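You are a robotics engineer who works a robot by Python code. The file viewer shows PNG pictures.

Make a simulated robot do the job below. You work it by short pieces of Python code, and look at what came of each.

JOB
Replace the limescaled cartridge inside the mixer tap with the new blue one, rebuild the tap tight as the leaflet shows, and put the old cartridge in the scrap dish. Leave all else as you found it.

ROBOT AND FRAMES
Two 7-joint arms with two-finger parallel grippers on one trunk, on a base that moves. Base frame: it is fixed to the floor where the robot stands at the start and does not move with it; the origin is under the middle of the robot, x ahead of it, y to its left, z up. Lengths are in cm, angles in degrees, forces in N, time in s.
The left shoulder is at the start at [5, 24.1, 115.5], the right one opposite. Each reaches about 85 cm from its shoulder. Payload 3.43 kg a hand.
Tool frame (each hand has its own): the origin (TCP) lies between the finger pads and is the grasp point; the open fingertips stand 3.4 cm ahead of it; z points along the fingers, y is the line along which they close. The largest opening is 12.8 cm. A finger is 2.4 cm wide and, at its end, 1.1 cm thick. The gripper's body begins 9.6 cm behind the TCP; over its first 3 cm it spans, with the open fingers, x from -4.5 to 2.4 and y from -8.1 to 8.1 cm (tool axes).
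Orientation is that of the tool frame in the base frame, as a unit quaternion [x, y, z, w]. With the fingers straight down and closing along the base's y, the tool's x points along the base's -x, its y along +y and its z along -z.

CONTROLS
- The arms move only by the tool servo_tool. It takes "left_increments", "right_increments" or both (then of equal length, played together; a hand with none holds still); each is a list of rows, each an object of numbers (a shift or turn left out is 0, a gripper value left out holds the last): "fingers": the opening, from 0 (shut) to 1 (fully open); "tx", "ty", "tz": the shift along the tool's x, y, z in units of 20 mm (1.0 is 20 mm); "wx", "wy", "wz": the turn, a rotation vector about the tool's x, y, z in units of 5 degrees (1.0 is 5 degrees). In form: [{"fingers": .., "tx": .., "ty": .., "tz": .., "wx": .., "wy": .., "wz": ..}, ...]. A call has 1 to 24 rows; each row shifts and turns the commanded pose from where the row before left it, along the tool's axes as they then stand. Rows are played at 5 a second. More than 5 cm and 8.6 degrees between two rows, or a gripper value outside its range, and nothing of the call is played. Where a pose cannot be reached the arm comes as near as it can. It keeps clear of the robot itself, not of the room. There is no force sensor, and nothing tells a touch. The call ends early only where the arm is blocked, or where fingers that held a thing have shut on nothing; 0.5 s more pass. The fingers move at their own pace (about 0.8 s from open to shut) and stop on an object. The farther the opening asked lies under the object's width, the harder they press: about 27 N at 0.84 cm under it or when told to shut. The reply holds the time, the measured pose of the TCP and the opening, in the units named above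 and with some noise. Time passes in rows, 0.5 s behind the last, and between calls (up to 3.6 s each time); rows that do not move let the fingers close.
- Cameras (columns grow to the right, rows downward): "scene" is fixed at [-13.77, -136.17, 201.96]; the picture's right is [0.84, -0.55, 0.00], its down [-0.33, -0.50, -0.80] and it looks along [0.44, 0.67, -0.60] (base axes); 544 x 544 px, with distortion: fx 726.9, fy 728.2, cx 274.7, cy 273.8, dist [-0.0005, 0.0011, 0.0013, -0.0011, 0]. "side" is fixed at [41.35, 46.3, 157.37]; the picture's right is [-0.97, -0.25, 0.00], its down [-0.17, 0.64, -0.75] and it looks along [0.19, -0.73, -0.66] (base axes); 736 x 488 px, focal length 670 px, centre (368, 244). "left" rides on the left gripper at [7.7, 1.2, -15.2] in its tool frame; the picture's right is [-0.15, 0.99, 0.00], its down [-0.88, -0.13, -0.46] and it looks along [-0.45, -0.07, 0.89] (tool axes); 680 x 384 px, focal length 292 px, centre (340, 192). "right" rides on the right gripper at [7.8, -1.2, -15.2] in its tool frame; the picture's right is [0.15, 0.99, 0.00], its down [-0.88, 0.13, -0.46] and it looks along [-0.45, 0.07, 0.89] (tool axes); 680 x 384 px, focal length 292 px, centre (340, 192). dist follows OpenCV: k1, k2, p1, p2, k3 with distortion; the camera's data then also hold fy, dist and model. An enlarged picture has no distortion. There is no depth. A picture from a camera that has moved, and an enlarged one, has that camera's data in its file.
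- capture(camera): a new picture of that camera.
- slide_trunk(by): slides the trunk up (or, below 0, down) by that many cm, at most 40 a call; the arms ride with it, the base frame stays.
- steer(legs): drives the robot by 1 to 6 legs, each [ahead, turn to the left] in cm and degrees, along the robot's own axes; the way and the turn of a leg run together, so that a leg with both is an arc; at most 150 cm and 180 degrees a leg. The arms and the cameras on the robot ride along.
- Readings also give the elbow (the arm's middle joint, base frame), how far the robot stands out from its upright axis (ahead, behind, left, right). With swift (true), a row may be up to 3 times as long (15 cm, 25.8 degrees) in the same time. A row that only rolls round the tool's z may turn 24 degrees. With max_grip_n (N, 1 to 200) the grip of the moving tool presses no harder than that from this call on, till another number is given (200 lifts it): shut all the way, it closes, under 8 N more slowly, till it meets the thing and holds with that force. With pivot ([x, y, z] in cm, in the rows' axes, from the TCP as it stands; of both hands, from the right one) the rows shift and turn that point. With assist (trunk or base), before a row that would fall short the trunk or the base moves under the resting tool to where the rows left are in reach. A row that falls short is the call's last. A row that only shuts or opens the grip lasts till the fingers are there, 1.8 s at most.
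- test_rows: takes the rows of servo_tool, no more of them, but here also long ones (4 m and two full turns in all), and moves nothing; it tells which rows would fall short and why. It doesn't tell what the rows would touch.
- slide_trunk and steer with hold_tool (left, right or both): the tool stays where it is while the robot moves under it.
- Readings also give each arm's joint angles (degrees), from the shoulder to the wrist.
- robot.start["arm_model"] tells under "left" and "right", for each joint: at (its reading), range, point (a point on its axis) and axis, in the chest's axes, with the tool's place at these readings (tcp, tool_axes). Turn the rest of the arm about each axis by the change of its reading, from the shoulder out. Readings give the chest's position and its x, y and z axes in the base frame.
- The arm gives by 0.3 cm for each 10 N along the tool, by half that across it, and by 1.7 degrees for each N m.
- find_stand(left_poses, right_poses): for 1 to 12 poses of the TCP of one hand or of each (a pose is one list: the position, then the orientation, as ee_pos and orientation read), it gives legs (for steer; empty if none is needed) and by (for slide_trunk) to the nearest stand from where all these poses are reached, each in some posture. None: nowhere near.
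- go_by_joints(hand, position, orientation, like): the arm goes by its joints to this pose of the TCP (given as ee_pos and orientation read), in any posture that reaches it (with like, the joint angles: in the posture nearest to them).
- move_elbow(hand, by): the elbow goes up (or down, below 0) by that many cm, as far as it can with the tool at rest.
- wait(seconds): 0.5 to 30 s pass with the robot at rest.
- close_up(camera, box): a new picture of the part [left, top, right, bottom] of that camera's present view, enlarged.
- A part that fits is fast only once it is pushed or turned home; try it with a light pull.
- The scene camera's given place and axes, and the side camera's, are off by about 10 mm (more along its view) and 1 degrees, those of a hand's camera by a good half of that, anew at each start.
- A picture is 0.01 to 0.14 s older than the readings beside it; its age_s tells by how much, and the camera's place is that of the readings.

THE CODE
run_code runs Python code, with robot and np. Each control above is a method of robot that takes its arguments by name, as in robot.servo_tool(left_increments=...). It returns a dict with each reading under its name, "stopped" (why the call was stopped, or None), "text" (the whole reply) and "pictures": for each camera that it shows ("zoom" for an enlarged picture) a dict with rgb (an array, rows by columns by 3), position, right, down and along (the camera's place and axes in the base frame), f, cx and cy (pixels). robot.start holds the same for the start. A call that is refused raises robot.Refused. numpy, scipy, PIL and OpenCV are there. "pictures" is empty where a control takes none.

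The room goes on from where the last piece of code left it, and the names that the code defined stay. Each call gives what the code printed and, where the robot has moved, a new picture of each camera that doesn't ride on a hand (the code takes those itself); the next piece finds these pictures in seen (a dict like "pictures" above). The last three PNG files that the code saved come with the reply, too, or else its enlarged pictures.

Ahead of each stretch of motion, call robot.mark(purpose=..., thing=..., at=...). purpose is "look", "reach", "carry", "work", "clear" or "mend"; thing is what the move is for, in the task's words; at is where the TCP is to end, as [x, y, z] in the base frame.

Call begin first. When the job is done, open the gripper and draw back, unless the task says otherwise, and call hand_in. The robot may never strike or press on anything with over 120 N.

Request:
begin()

```text
The code runs in /workdir/runs/start0.
clock: 0.0
left_ee_pos: [30.44, 2.26, 114.23]
left_orientation: [0.0, 1.0, 0.0, 0.0]
left_width: 12.82
left_joint angles: [117.5, 16.8, -75.1, 105.1, -57.8, 103.3, -84.3]
left_elbow: [31.78, 30.89, 129.9]
right_ee_pos: [37.75, -33.84, 113.26]
right_orientation: [0.0, 1.0, 0.0, 0.0]
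right_width: 12.79
right_joint angles: [-11.0, 130.7, 26.9, 104.8, -48.6, 89.9, -151.4]
right_elbow: [10.74, -47.19, 135.49]
trunk travel left (down, up): [-32.6, 7.5]
robot x, y, heading: [-0.09, -0.06, -0.1]
stands out: [42.4, 28.0, 37.0, 54.4]
chest position: [-0.0, -0.05, 115.43]
chest axes: [[1.0, 0.0, 0.0], [0.0, 1.0, 0.0], [0.0, 0.0, 1.0]]
at 0 s; pictures: scene, side
```

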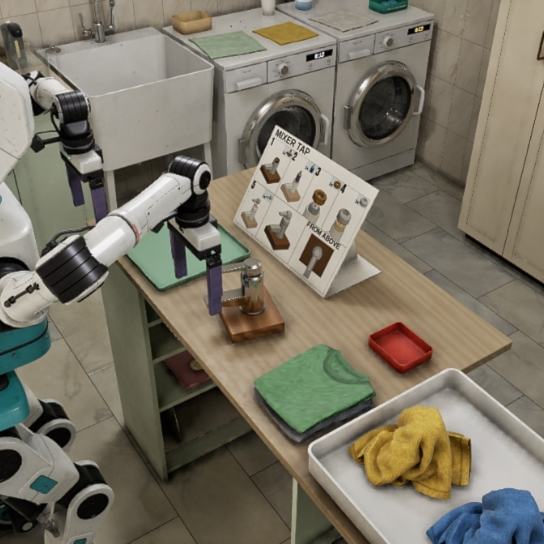

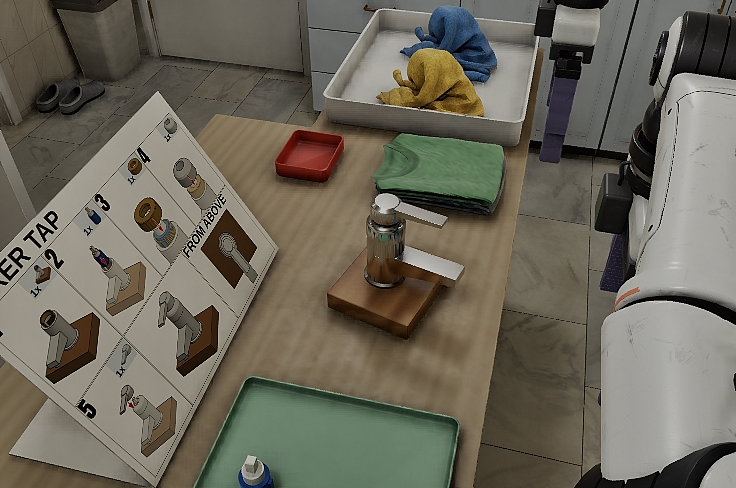

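```python
from PIL import Image
import json
def save(p,name):
    Image.fromarray(np.asarray(p['rgb']).astype('uint8')).save(name)
print(robot.start.keys())
print(robot.start['arm_model'])
r=robot.close_up(camera='scene',box=[225,115,395,305]); save(r['pictures']['zoom'],'a.png'); print(r['text'])
r=robot.close_up(camera='side',box=[0,80,290,488]); save(r['pictures']['zoom'],'b.png')
r=robot.close_up(camera='side',box=[310,175,480,345]); save(r['pictures']['zoom'],'c.png')
print({k:(v if k!='rgb' else v.shape) for k,v in r['pictures']['zoom'].items()})
```

```text
dict_keys(['stopped', 'text', 'clock', 'left_ee_pos', 'left_orientation', 'left_width', 'left_joint angles', 'left_elbow', 'right_ee_pos', 'right_orientation', 'right_width', 'right_joint angles', 'right_elbow', 'trunk travel left (down, up)', 'robot x, y, heading', 'stands out', 'chest position', 'chest axes', 'pictures', 'arm_model'])
{'left': {'at': [117.46, 16.81, -75.05, 105.11, -57.81, 103.3, -84.3], 'range': [[-66.0, 170.0], [-23.0, 147.0], [-147.0, 147.0], [2.0, 144.0], [-164.0, 164.0], [-115.0, 115.0], [-172.0, 172.0]], 'point': [[5.0, 17.67, 0.0], [5.0, 24.11, 0.0], [12.9, 26.81, 4.1], [31.59, 31.23, 14.4], [32.37, 22.01, 17.65], [30.39, 2.26, 22.35], [30.4, 2.26, 16.85]], 'axis': [[0.0, -1.0, 0.0], [-0.4611, 0.0, 0.8874], [-0.8494, -0.2893, -0.4414], [0.5117, -0.2469, -0.8229], [0.0968, 0.9683, -0.2304], [0.9951, -0.0992, 0.0011], [-0.001, 0.0005, 1.0]], 'slides': [False, False, False, False, False, False, False], 'tcp': [30.42, 2.25, -1.25], 'tool_axes': [[-1.0, -0.0002, -0.001], [-0.0002, 1.0, -0.0005], [0.001, -0.0005, -1.0]]}, 'right': {'at': [-11.01, 130.71, 26.92, 104.78, -48.58, 89.86, -151.37], 'range': [[-66.0, 170.0], [-23.0, 147.0], [-147.0, 147.0], [2.0, 144.0], [-164.0, 164.0], [-115.0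, 115.0], [-172.0, 172.0]], 'point': [[5.0, -17.68, 0.0], [5.0, -24.12, 0.0], [6.16, -31.16, 5.95], [10.74, -47.02, 20.18], [19.89, -43.74, 21.48], [37.8, -33.97, 21.44], [37.8, -33.97, 15.94]], 'axis': [[0.0, -1.0, 0.0], [-0.9816, 0.0, 0.191], [0.1245, -0.758, 0.6402], [-0.3154, 0.5815, 0.7499], [0.8779, 0.4789, -0.0022], [-0.4789, 0.8779, 0.0], [0.0002, 0.0001, -1.0]], 'slides': [False, False, False, False, False, False, False], 'tcp': [37.8, -33.97, -2.16], 'tool_axes': [[-1.0, 0.0003, -0.0002], [0.0003, 1.0, 0.0001], [0.0002, 0.0001, -1.0]]}}
2.87 times; it has an f, cx and cy of its own
{'position': array([ 41.35,  46.3 , 157.37]), 'right': array([-0.9671, -0.2545,  0.    ]), 'down': array([-0.1683,  0.6398, -0.7499]), 'along': array([ 0.1908, -0.7252, -0.6616]), 'f': 1924.4, 'cx': 290.5, 'cy': 198.1, 'age_s': 0.02, 'rgb': (488, 736, 3)}
at 0 s; pictures: a.png, b.png, c.png
```

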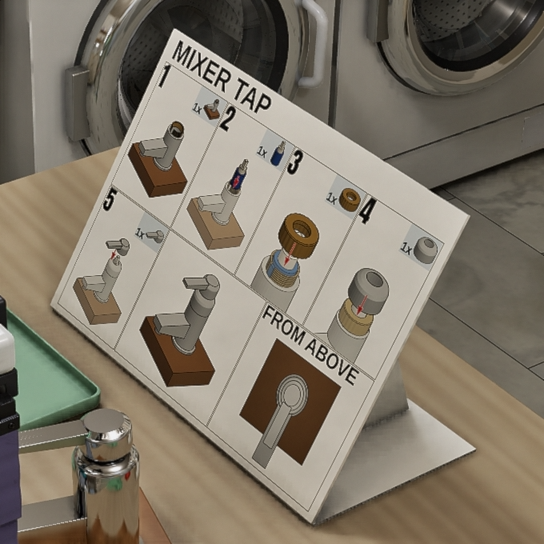

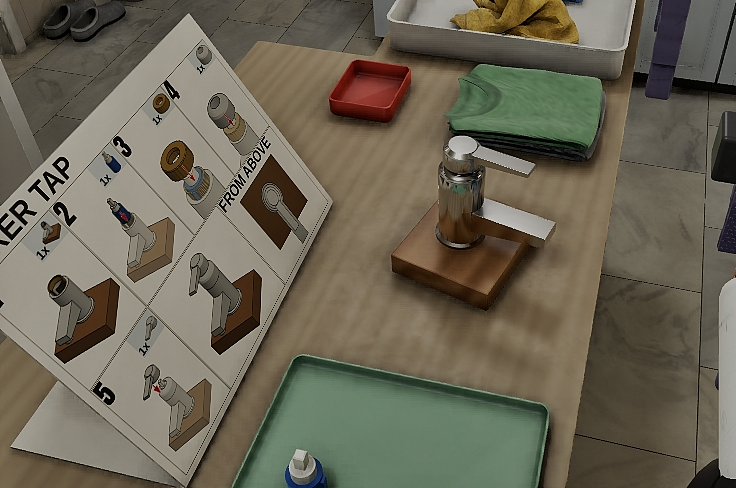

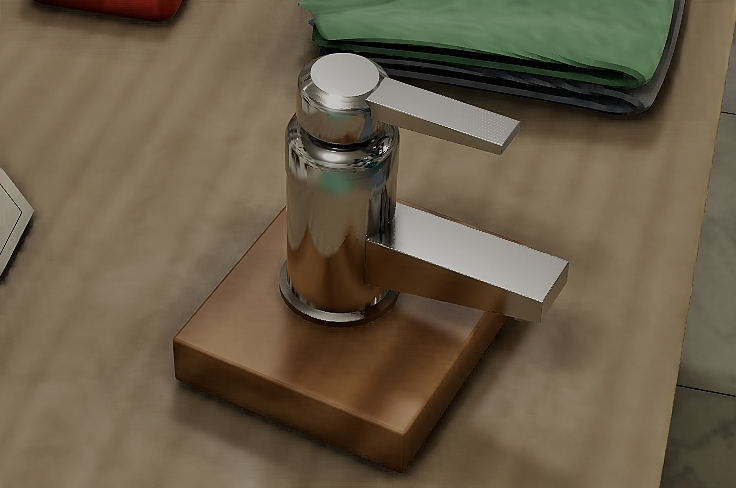

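```python
def zoom(cam,box,name,scale=1):
    r=robot.close_up(camera=cam,box=box); p=r['pictures']['zoom']
    im=Image.fromarray(np.asarray(p['rgb']).astype('uint8'))
    if scale!=1: im=im.resize((int(im.width*scale),int(im.height*scale)),Image.LANCZOS)
    im.save(name); return p
zoom('scene',[250,125,330,205],'a.png',1.6)
zoom('scene',[290,160,375,245],'b.png',1.6)
zoom('scene',[235,180,345,290],'c.png',1.6)
```

```text
at 0 s; pictures: a.png, b.png, c.png
```

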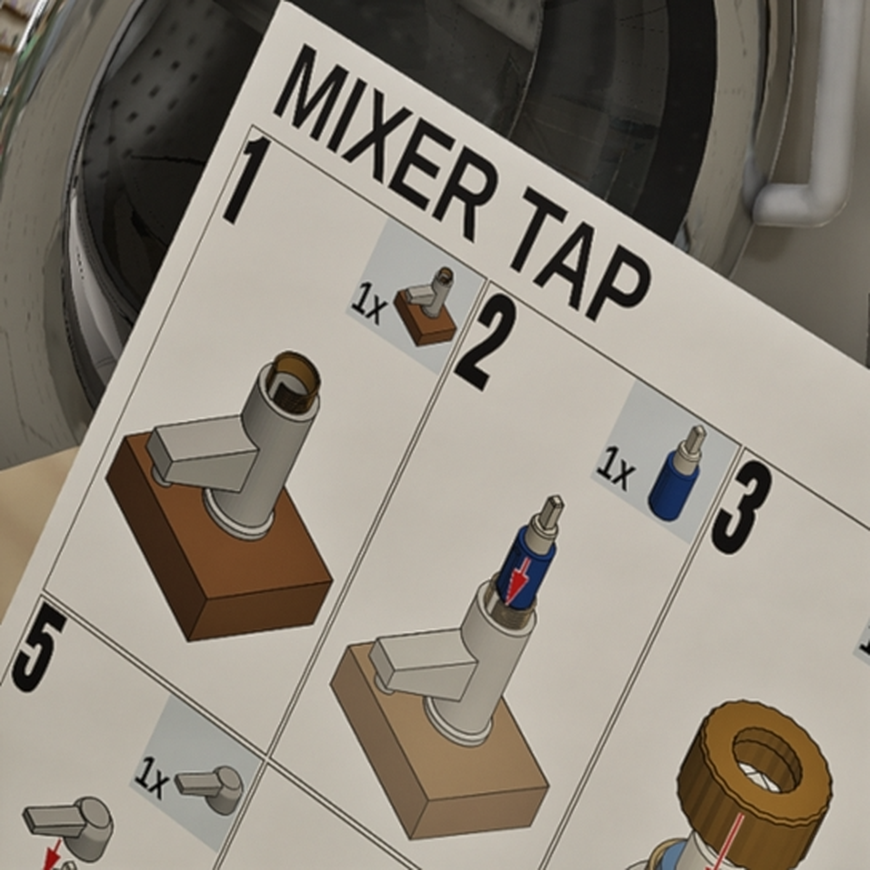

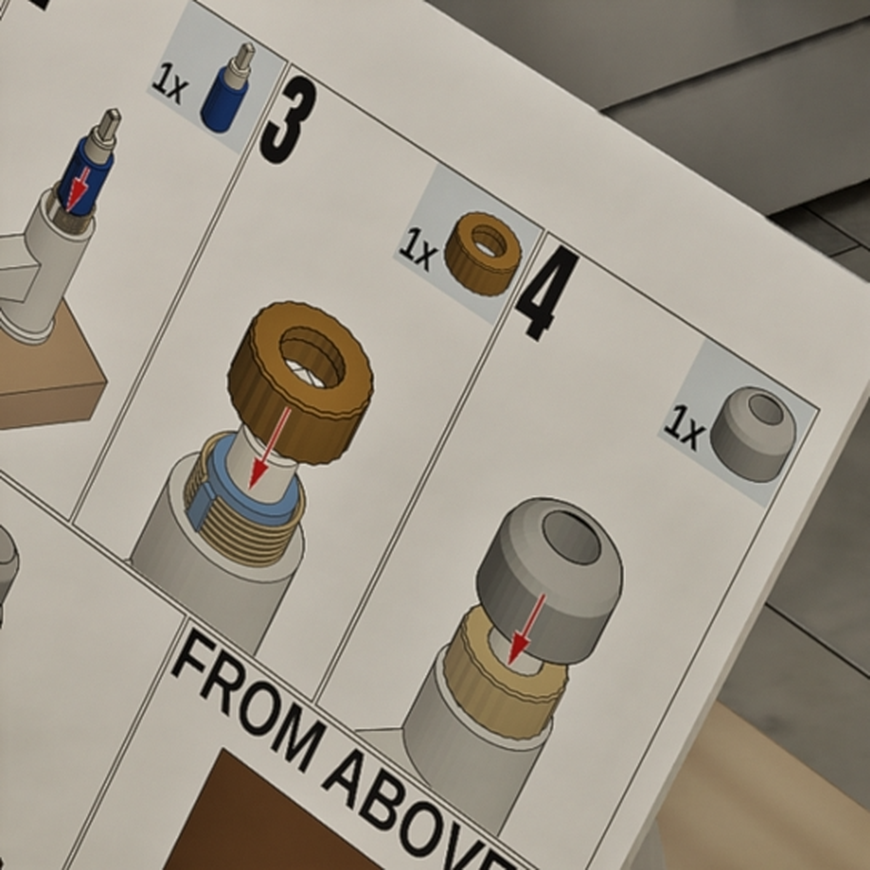

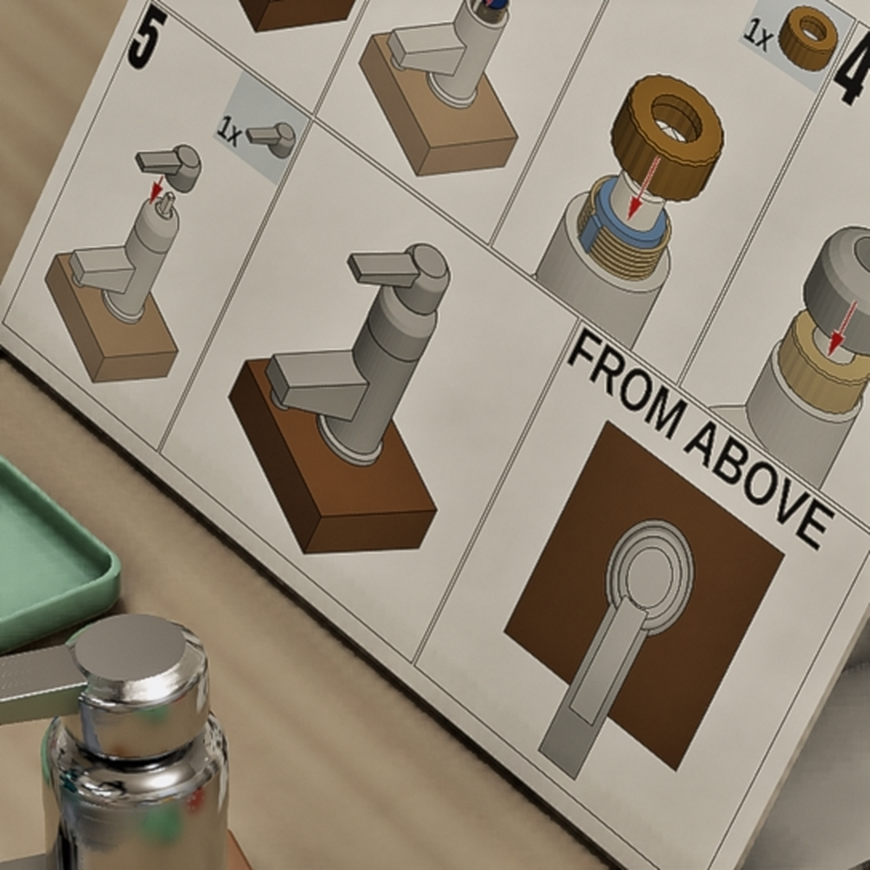

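```python
zoom('side',[10,235,170,385],'a.png',1.6)
zoom('side',[100,140,250,280],'b.png',1.6)
zoom('side',[195,405,318,488],'c.png',1.6)
```

```text
at 0 s; pictures: a.png, b.png, c.png
```

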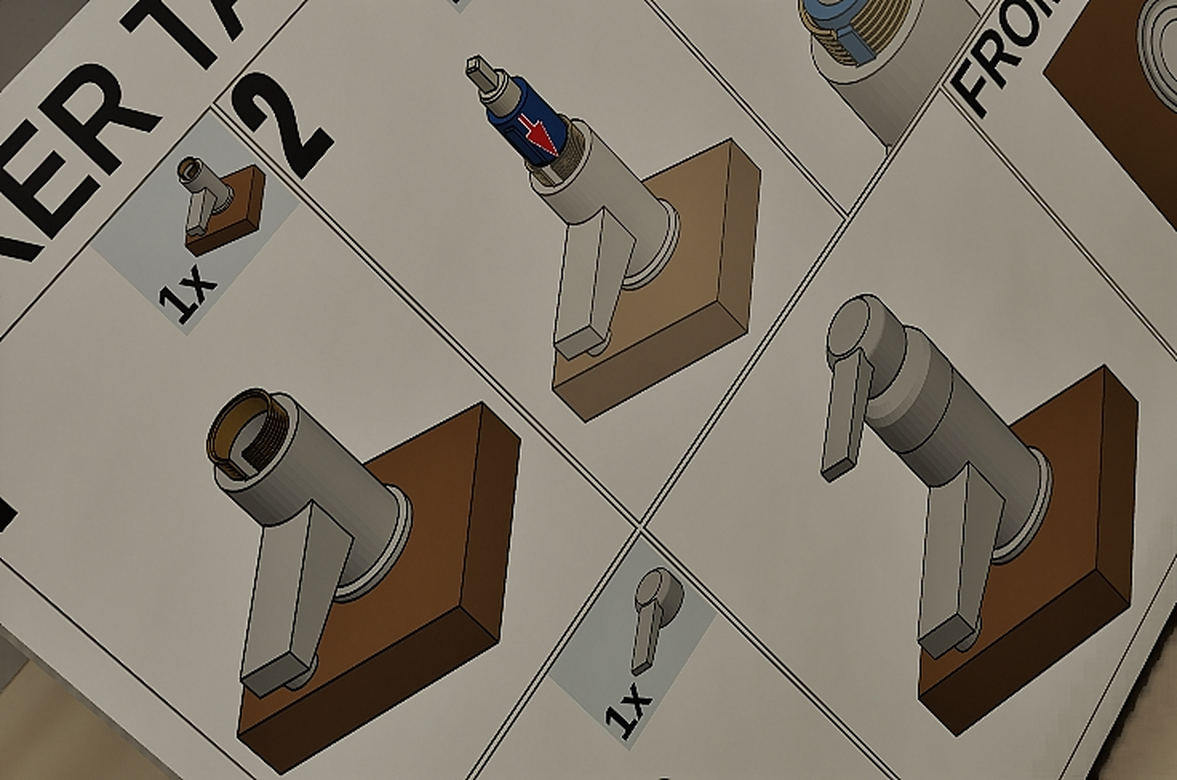

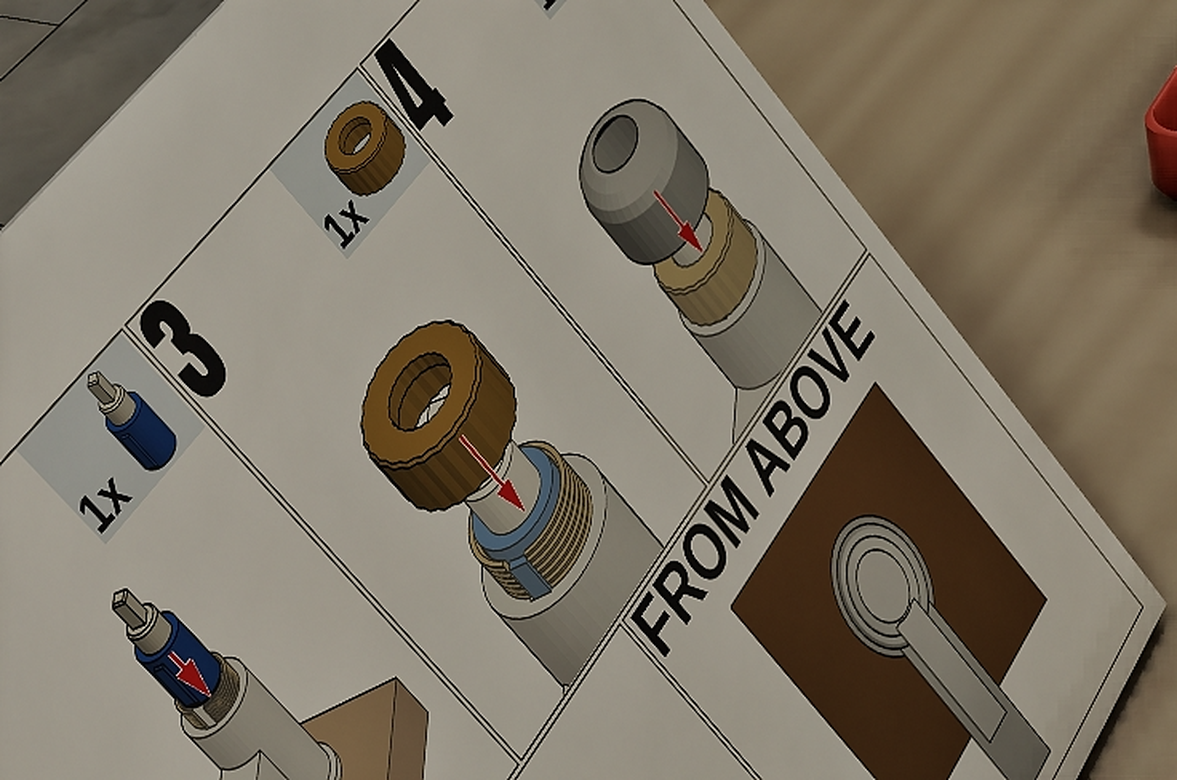

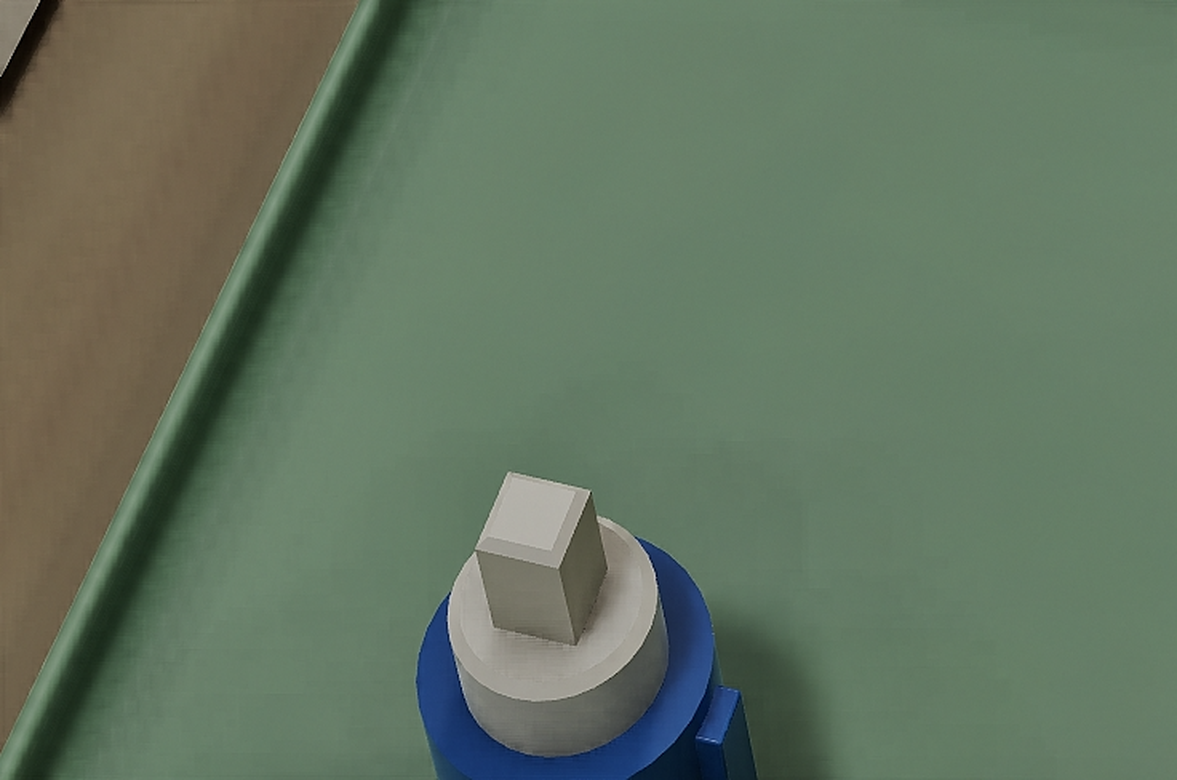

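```python
def cap(cam,name=None,scale=1.5):
    r=robot.capture(camera=cam); p=r['pictures'][cam]
    if name:
        im=Image.fromarray(np.asarray(p['rgb']).astype('uint8'))
        if scale!=1: im=im.resize((int(im.width*scale),int(im.height*scale)),Image.LANCZOS)
        im.save(name)
    return p
pl=cap('left','a.png',2); pr=cap('right','b.png',2)
for p in (pl,pr): print({k:(v if k!='rgb' else v.shape) for k,v in p.items()})
```

```text
{'position': array([ 22.62,   3.38, 129.41]), 'right': array([1.469e-01, 9.891e-01, 3.000e-04]), 'down': array([ 0.88  , -0.1308,  0.4567]), 'along': array([ 0.4517, -0.0668, -0.8896]), 'f': 291.5, 'cx': 340.0, 'cy': 192.0, 'age_s': 0.04, 'rgb': (384, 680, 3)}
{'position': array([ 30.13, -35.26, 128.52]), 'right': array([-1.459e-01,  9.893e-01,  9.000e-04]), 'down': array([0.8802, 0.1294, 0.4567]), 'along': array([ 0.4517,  0.0674, -0.8896]), 'f': 291.5, 'cx': 340.0, 'cy': 192.0, 'age_s': 0.028, 'rgb': (384, 680, 3)}
at 0 s; pictures: a.png, b.png
```

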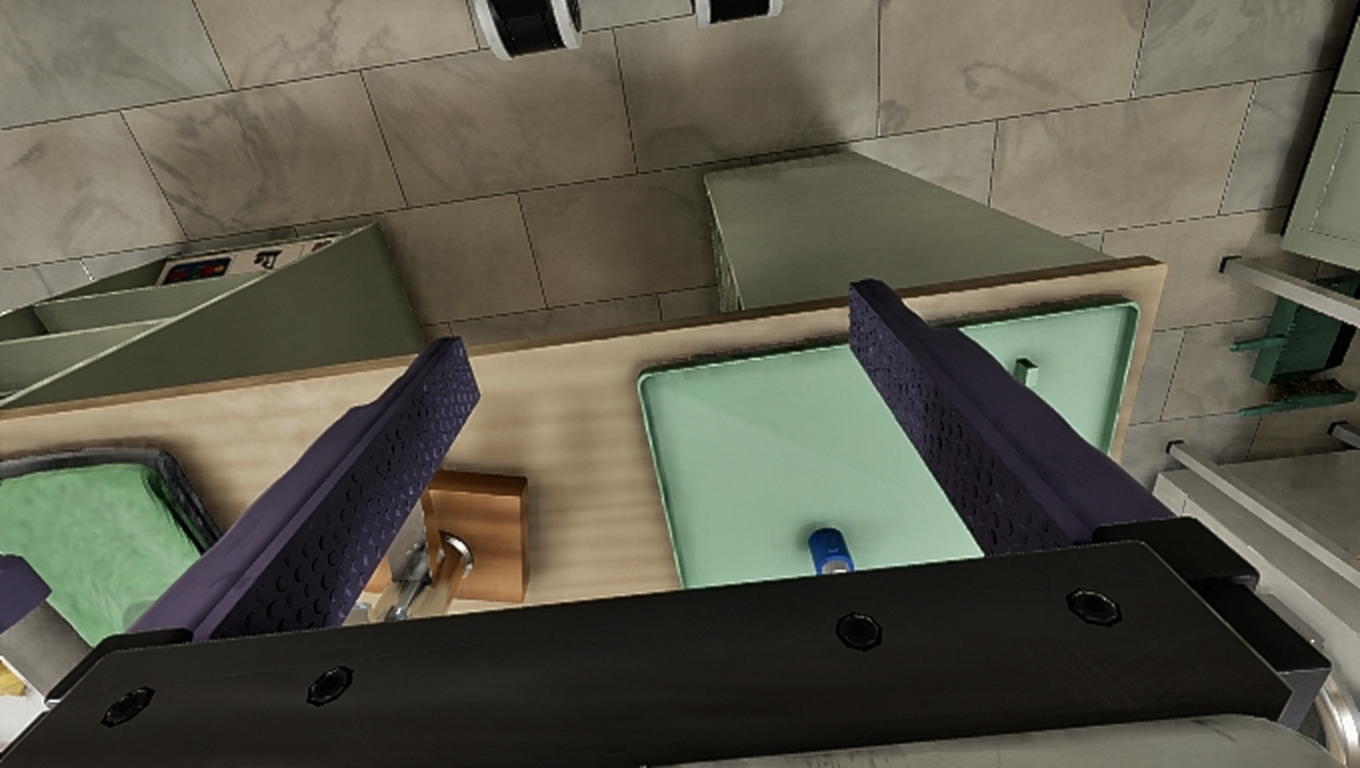

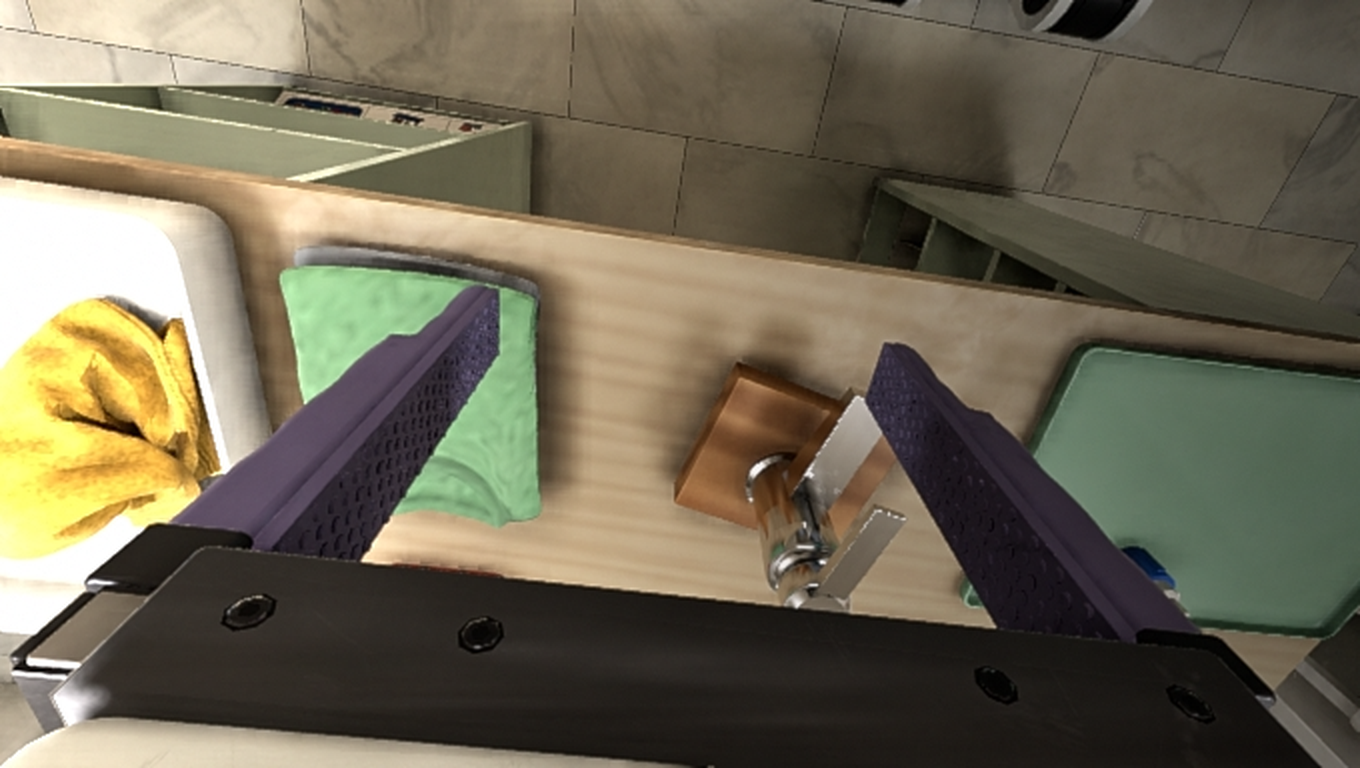

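```python
zl1=zoom('left',[460,140,600,219],'a.png',1.6)
zl2=zoom('left',[360,240,474,304],'b.png',1.6)
zs=zoom('scene',[110,190,300,360],'c.png',2)
```

```text
at 0 s; pictures: a.png, b.png, c.png
```

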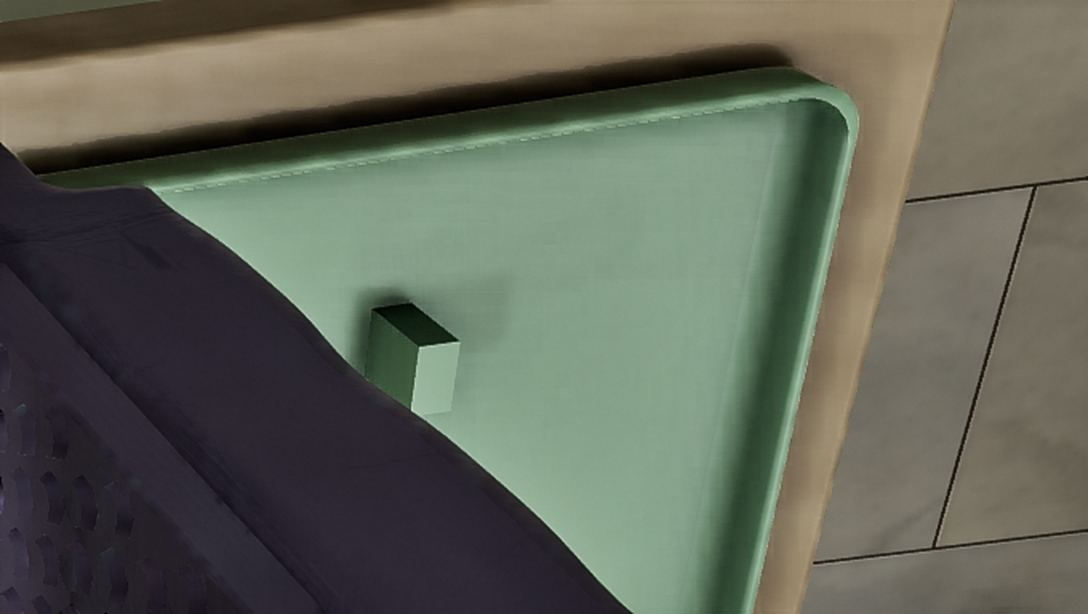

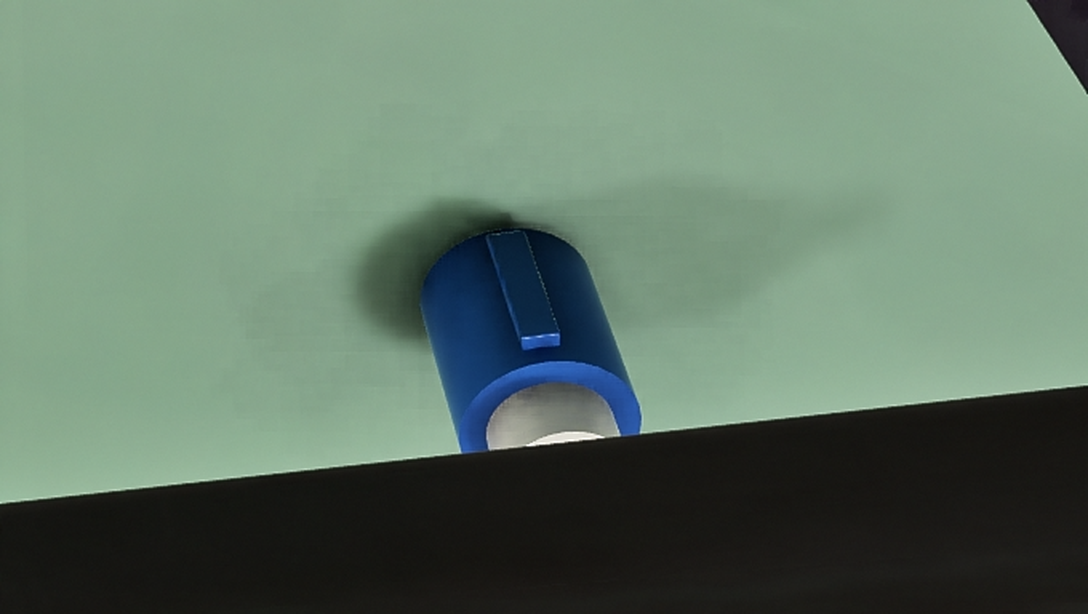

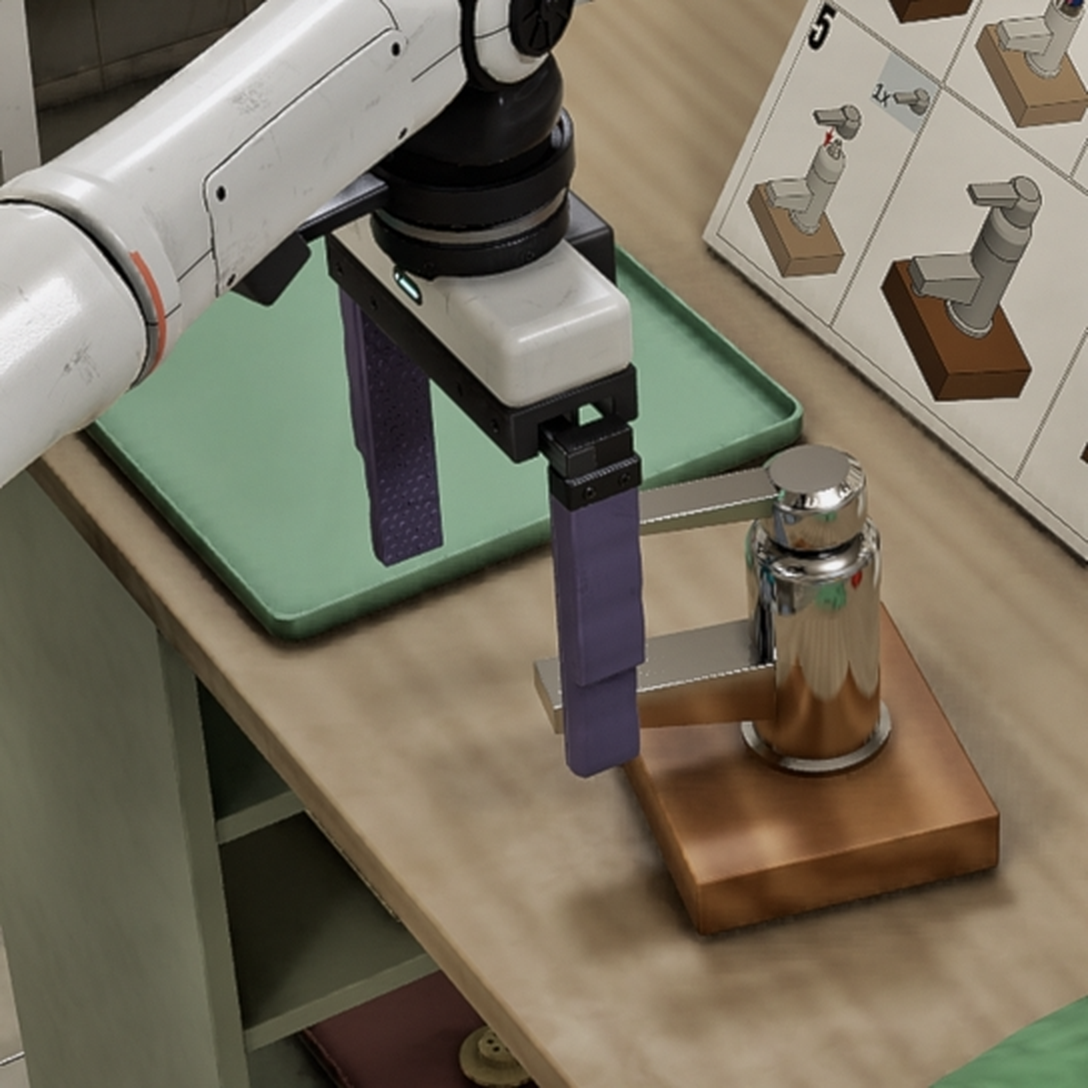

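```python
from scipy.spatial.transform import Rotation as Rot
import cv2
Z={}
def zoomk(key,cam,box,name,scale=1.6):
    r=robot.close_up(camera=cam,box=box); p=dict(r['pictures']['zoom'])
    p['cam']=cam; p['scale']=scale
    if cam in('left','right'):
        p['ee']=(np.array(r[cam+'_ee_pos']),np.array(r[cam+'_orientation'])) if cam+'_ee_pos' in r else None
    im=Image.fromarray(np.asarray(p['rgb']).astype('uint8'))
    im=im.resize((int(round(im.width*scale)),int(round(im.height*scale))),Image.LANCZOS)
    if name: im.save(name)
    Z[key]=p; return p
zoomk('s_tap','side',[310,180,480,345],'a.png',2)
zoomk('c_tap','scene',[200,250,295,345],'b.png',2)
p=zoomk('r_tap','right',[300,170,500,310],'c.png',2)
print(p['ee'], {k:v for k,v in p.items() if k!='rgb'})
print({k:v for k,v in Z['c_tap'].items() if k!='rgb'})
```

```text
None {'position': array([ 30.13, -35.26, 128.52]), 'right': array([-1.459e-01,  9.893e-01,  9.000e-04]), 'down': array([0.8802, 0.1294, 0.4567]), 'along': array([ 0.4517,  0.0674, -0.8896]), 'f': 799.5, 'cx': 175.4, 'cy': 60.3, 'age_s': 0.028, 'cam': 'right', 'scale': 2, 'ee': None}
{'position': array([ -13.77, -136.17,  201.96]), 'right': array([ 0.8375, -0.5465,  0.    ]), 'down': array([-0.3252, -0.4984, -0.8036]), 'along': array([ 0.4392,  0.673 , -0.5951]), 'f': 4162.1, 'cx': 427.6, 'cy': 136.6, 'age_s': 0.018, 'cam': 'scene', 'scale': 2}
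at 0 s; pictures: a.png, b.png, c.png
```

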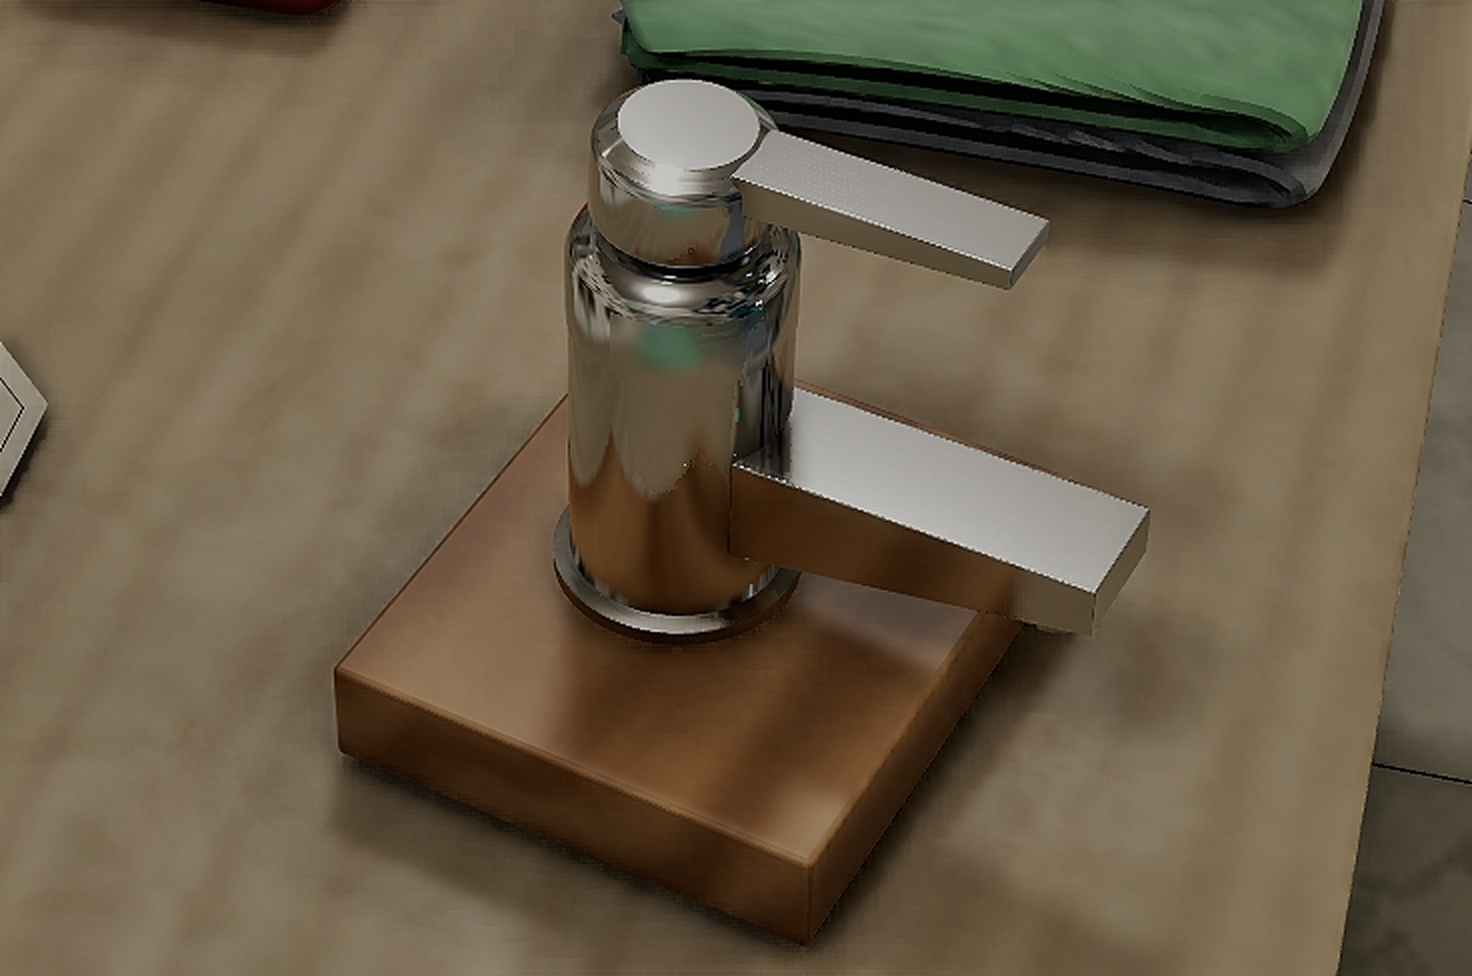

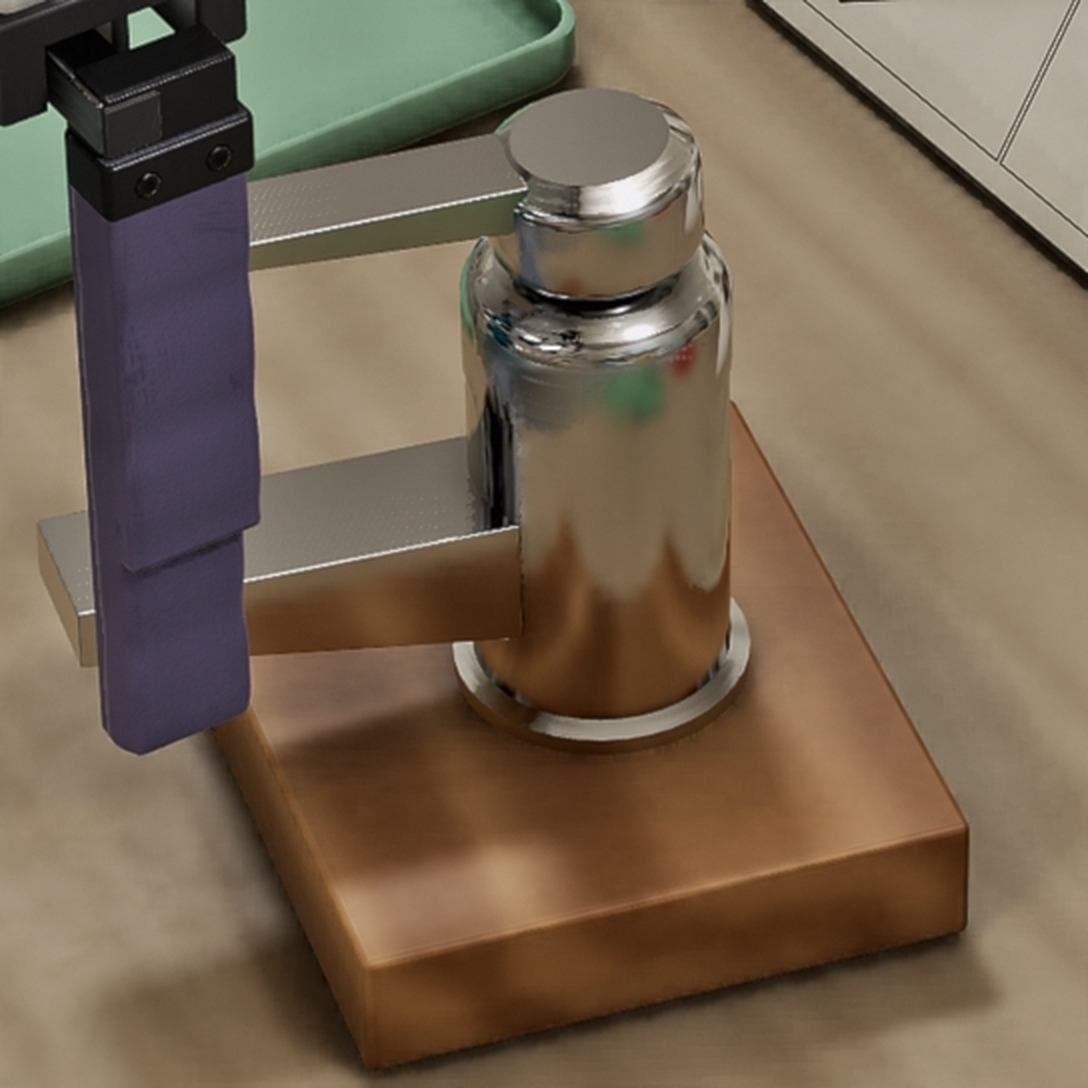

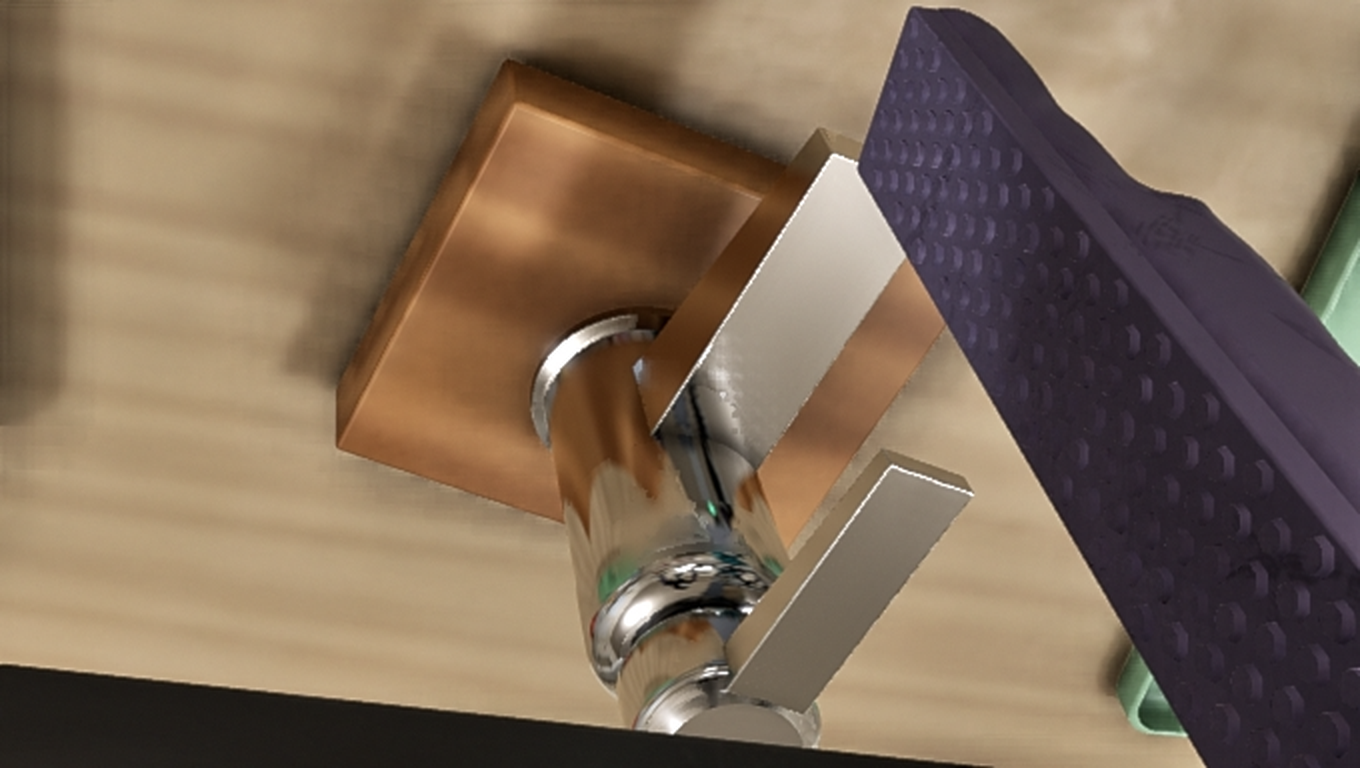

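```python
zoomk('l_tap','left',[160,150,330,320],'a.png',2)
zoomk('s_fing','side',[500,100,660,310],'b.png',2)
zoomk('c_fing','scene',[40,150,250,330],'c.png',2)
```

```text
at 0 s; pictures: a.png, b.png, c.png
```

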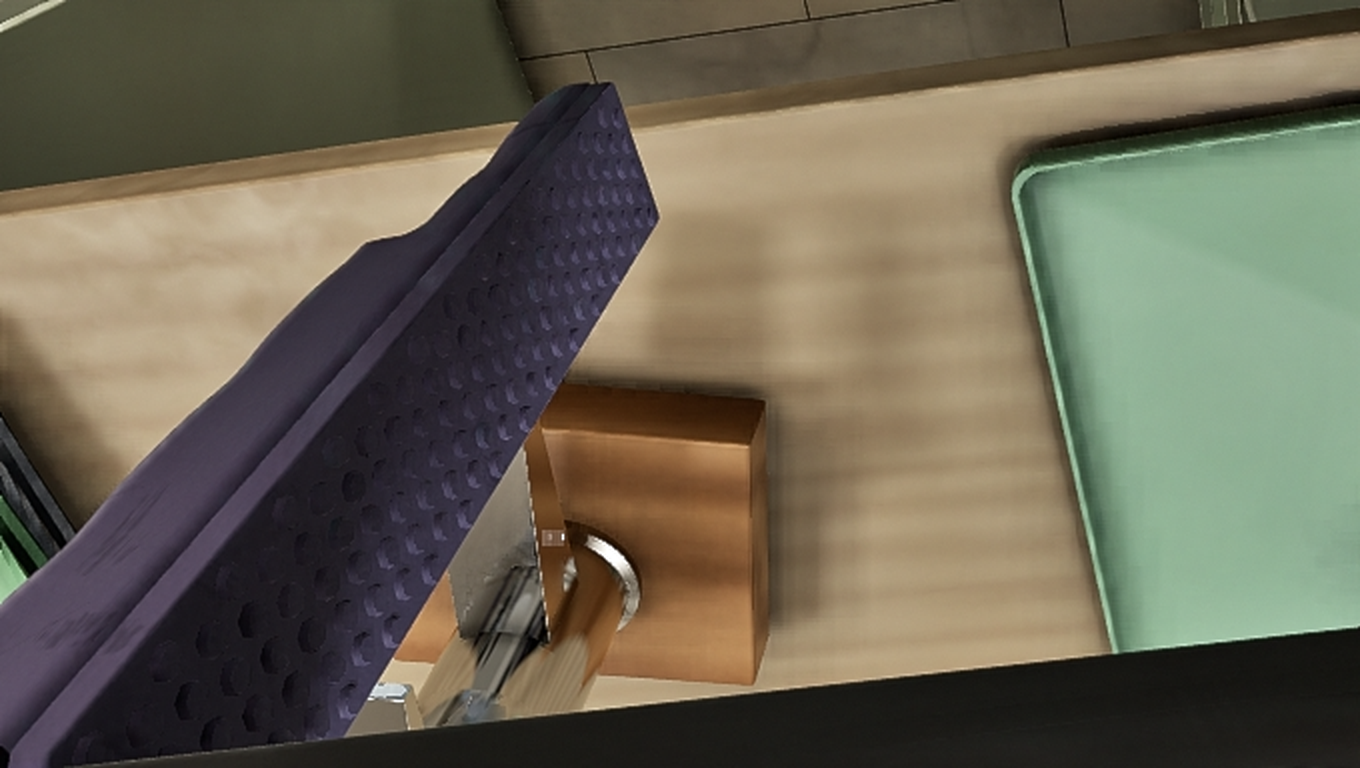

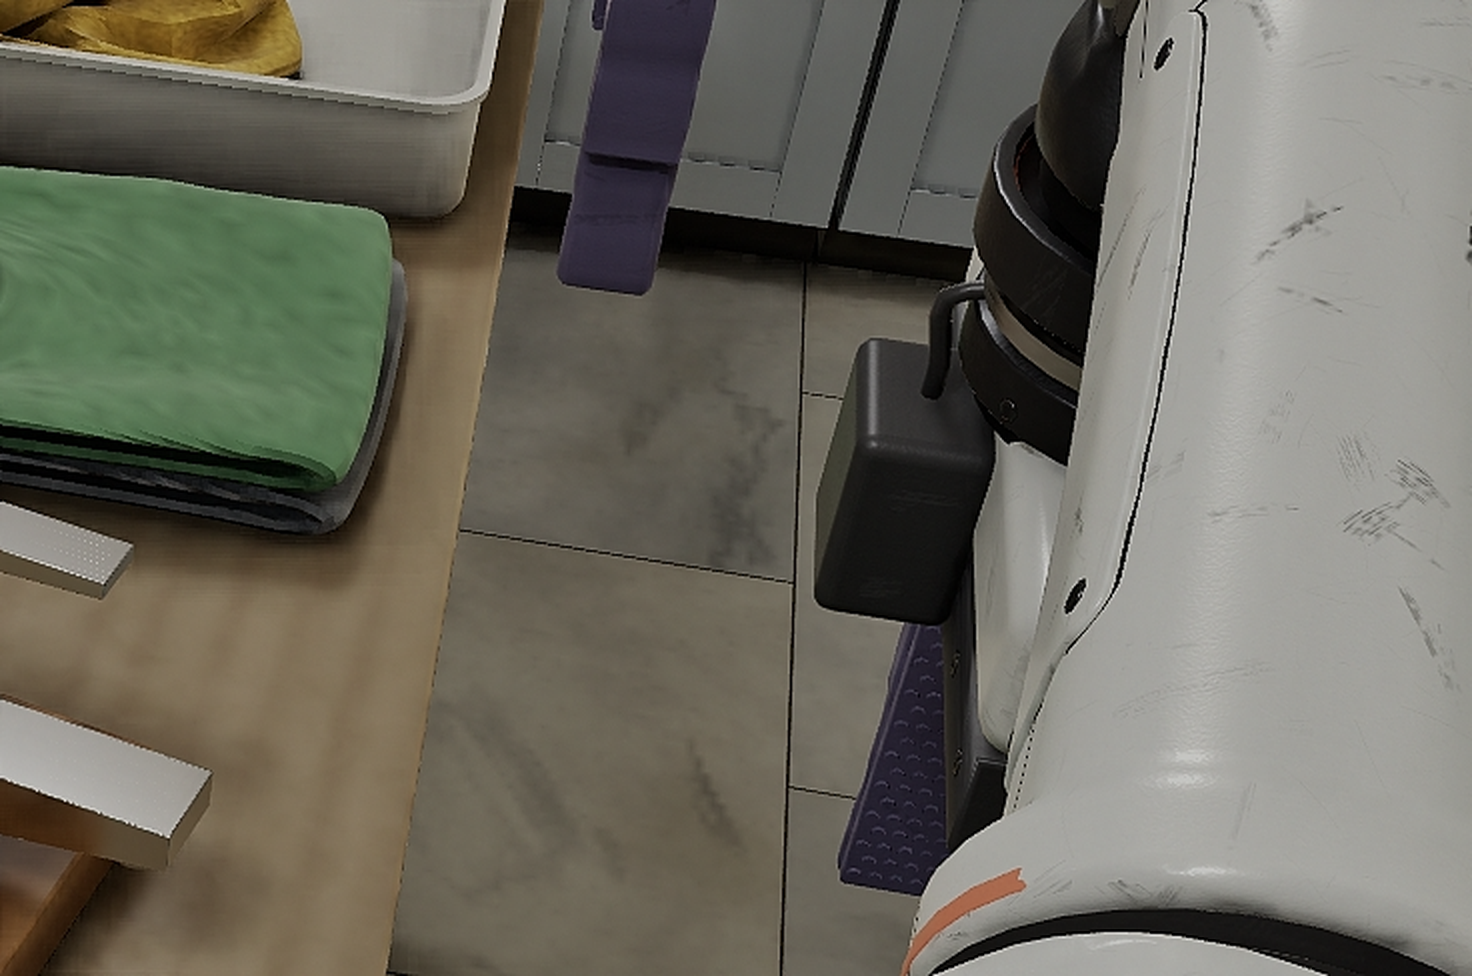

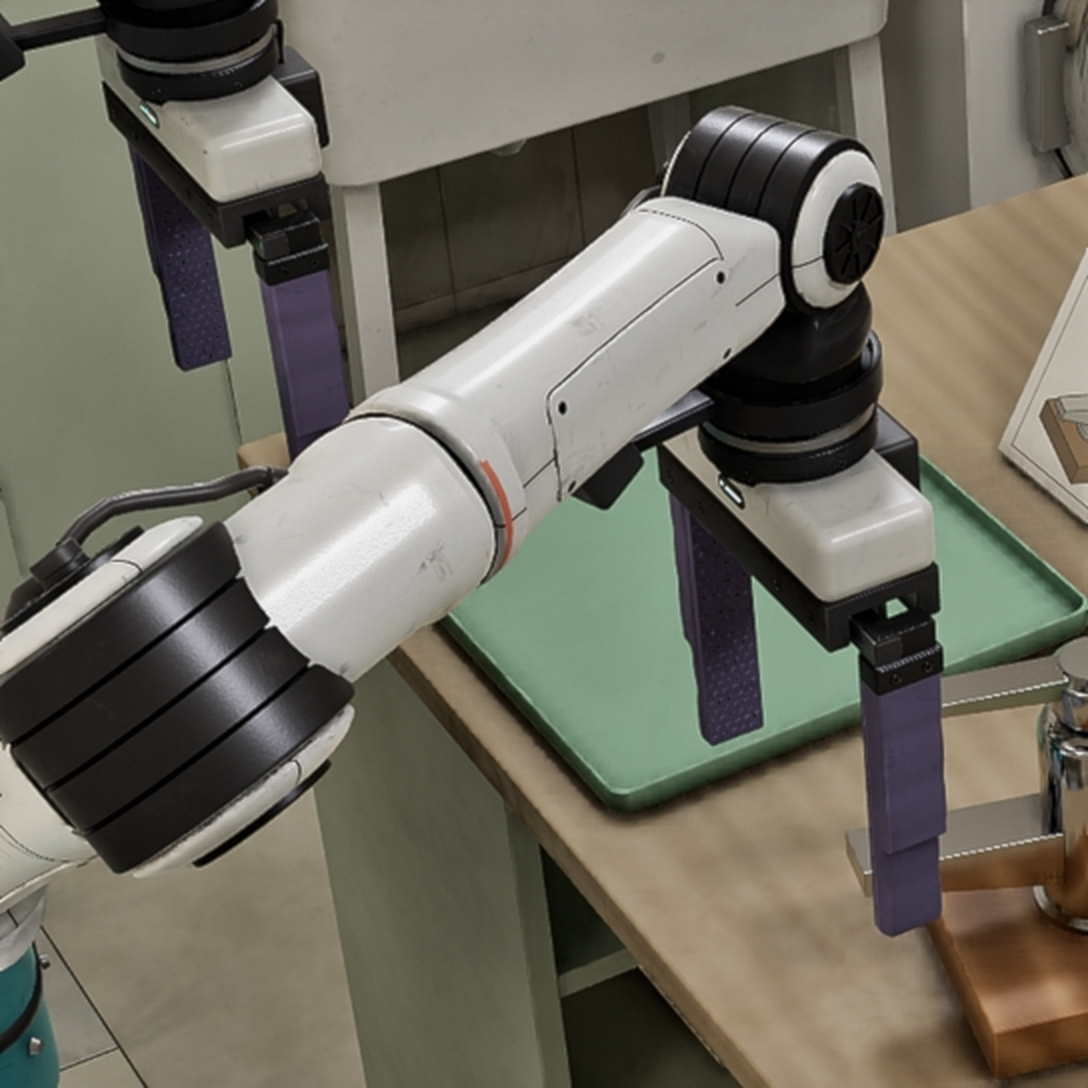

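```python
zoomk('l_fing','left',[200,120,460,220],'a.png',2)
zoomk('r_fing','right',[220,120,480,220],'b.png',2)
zoomk('s_dish','side',[200,100,420,230],'c.png',2)
r=robot.capture(camera='right'); print(r.keys()); print(r['text'])
```

```text
dict_keys(['stopped', 'text', 'taken', 'pictures'])
taken
at 0 s; pictures: a.png, b.png, c.png
```

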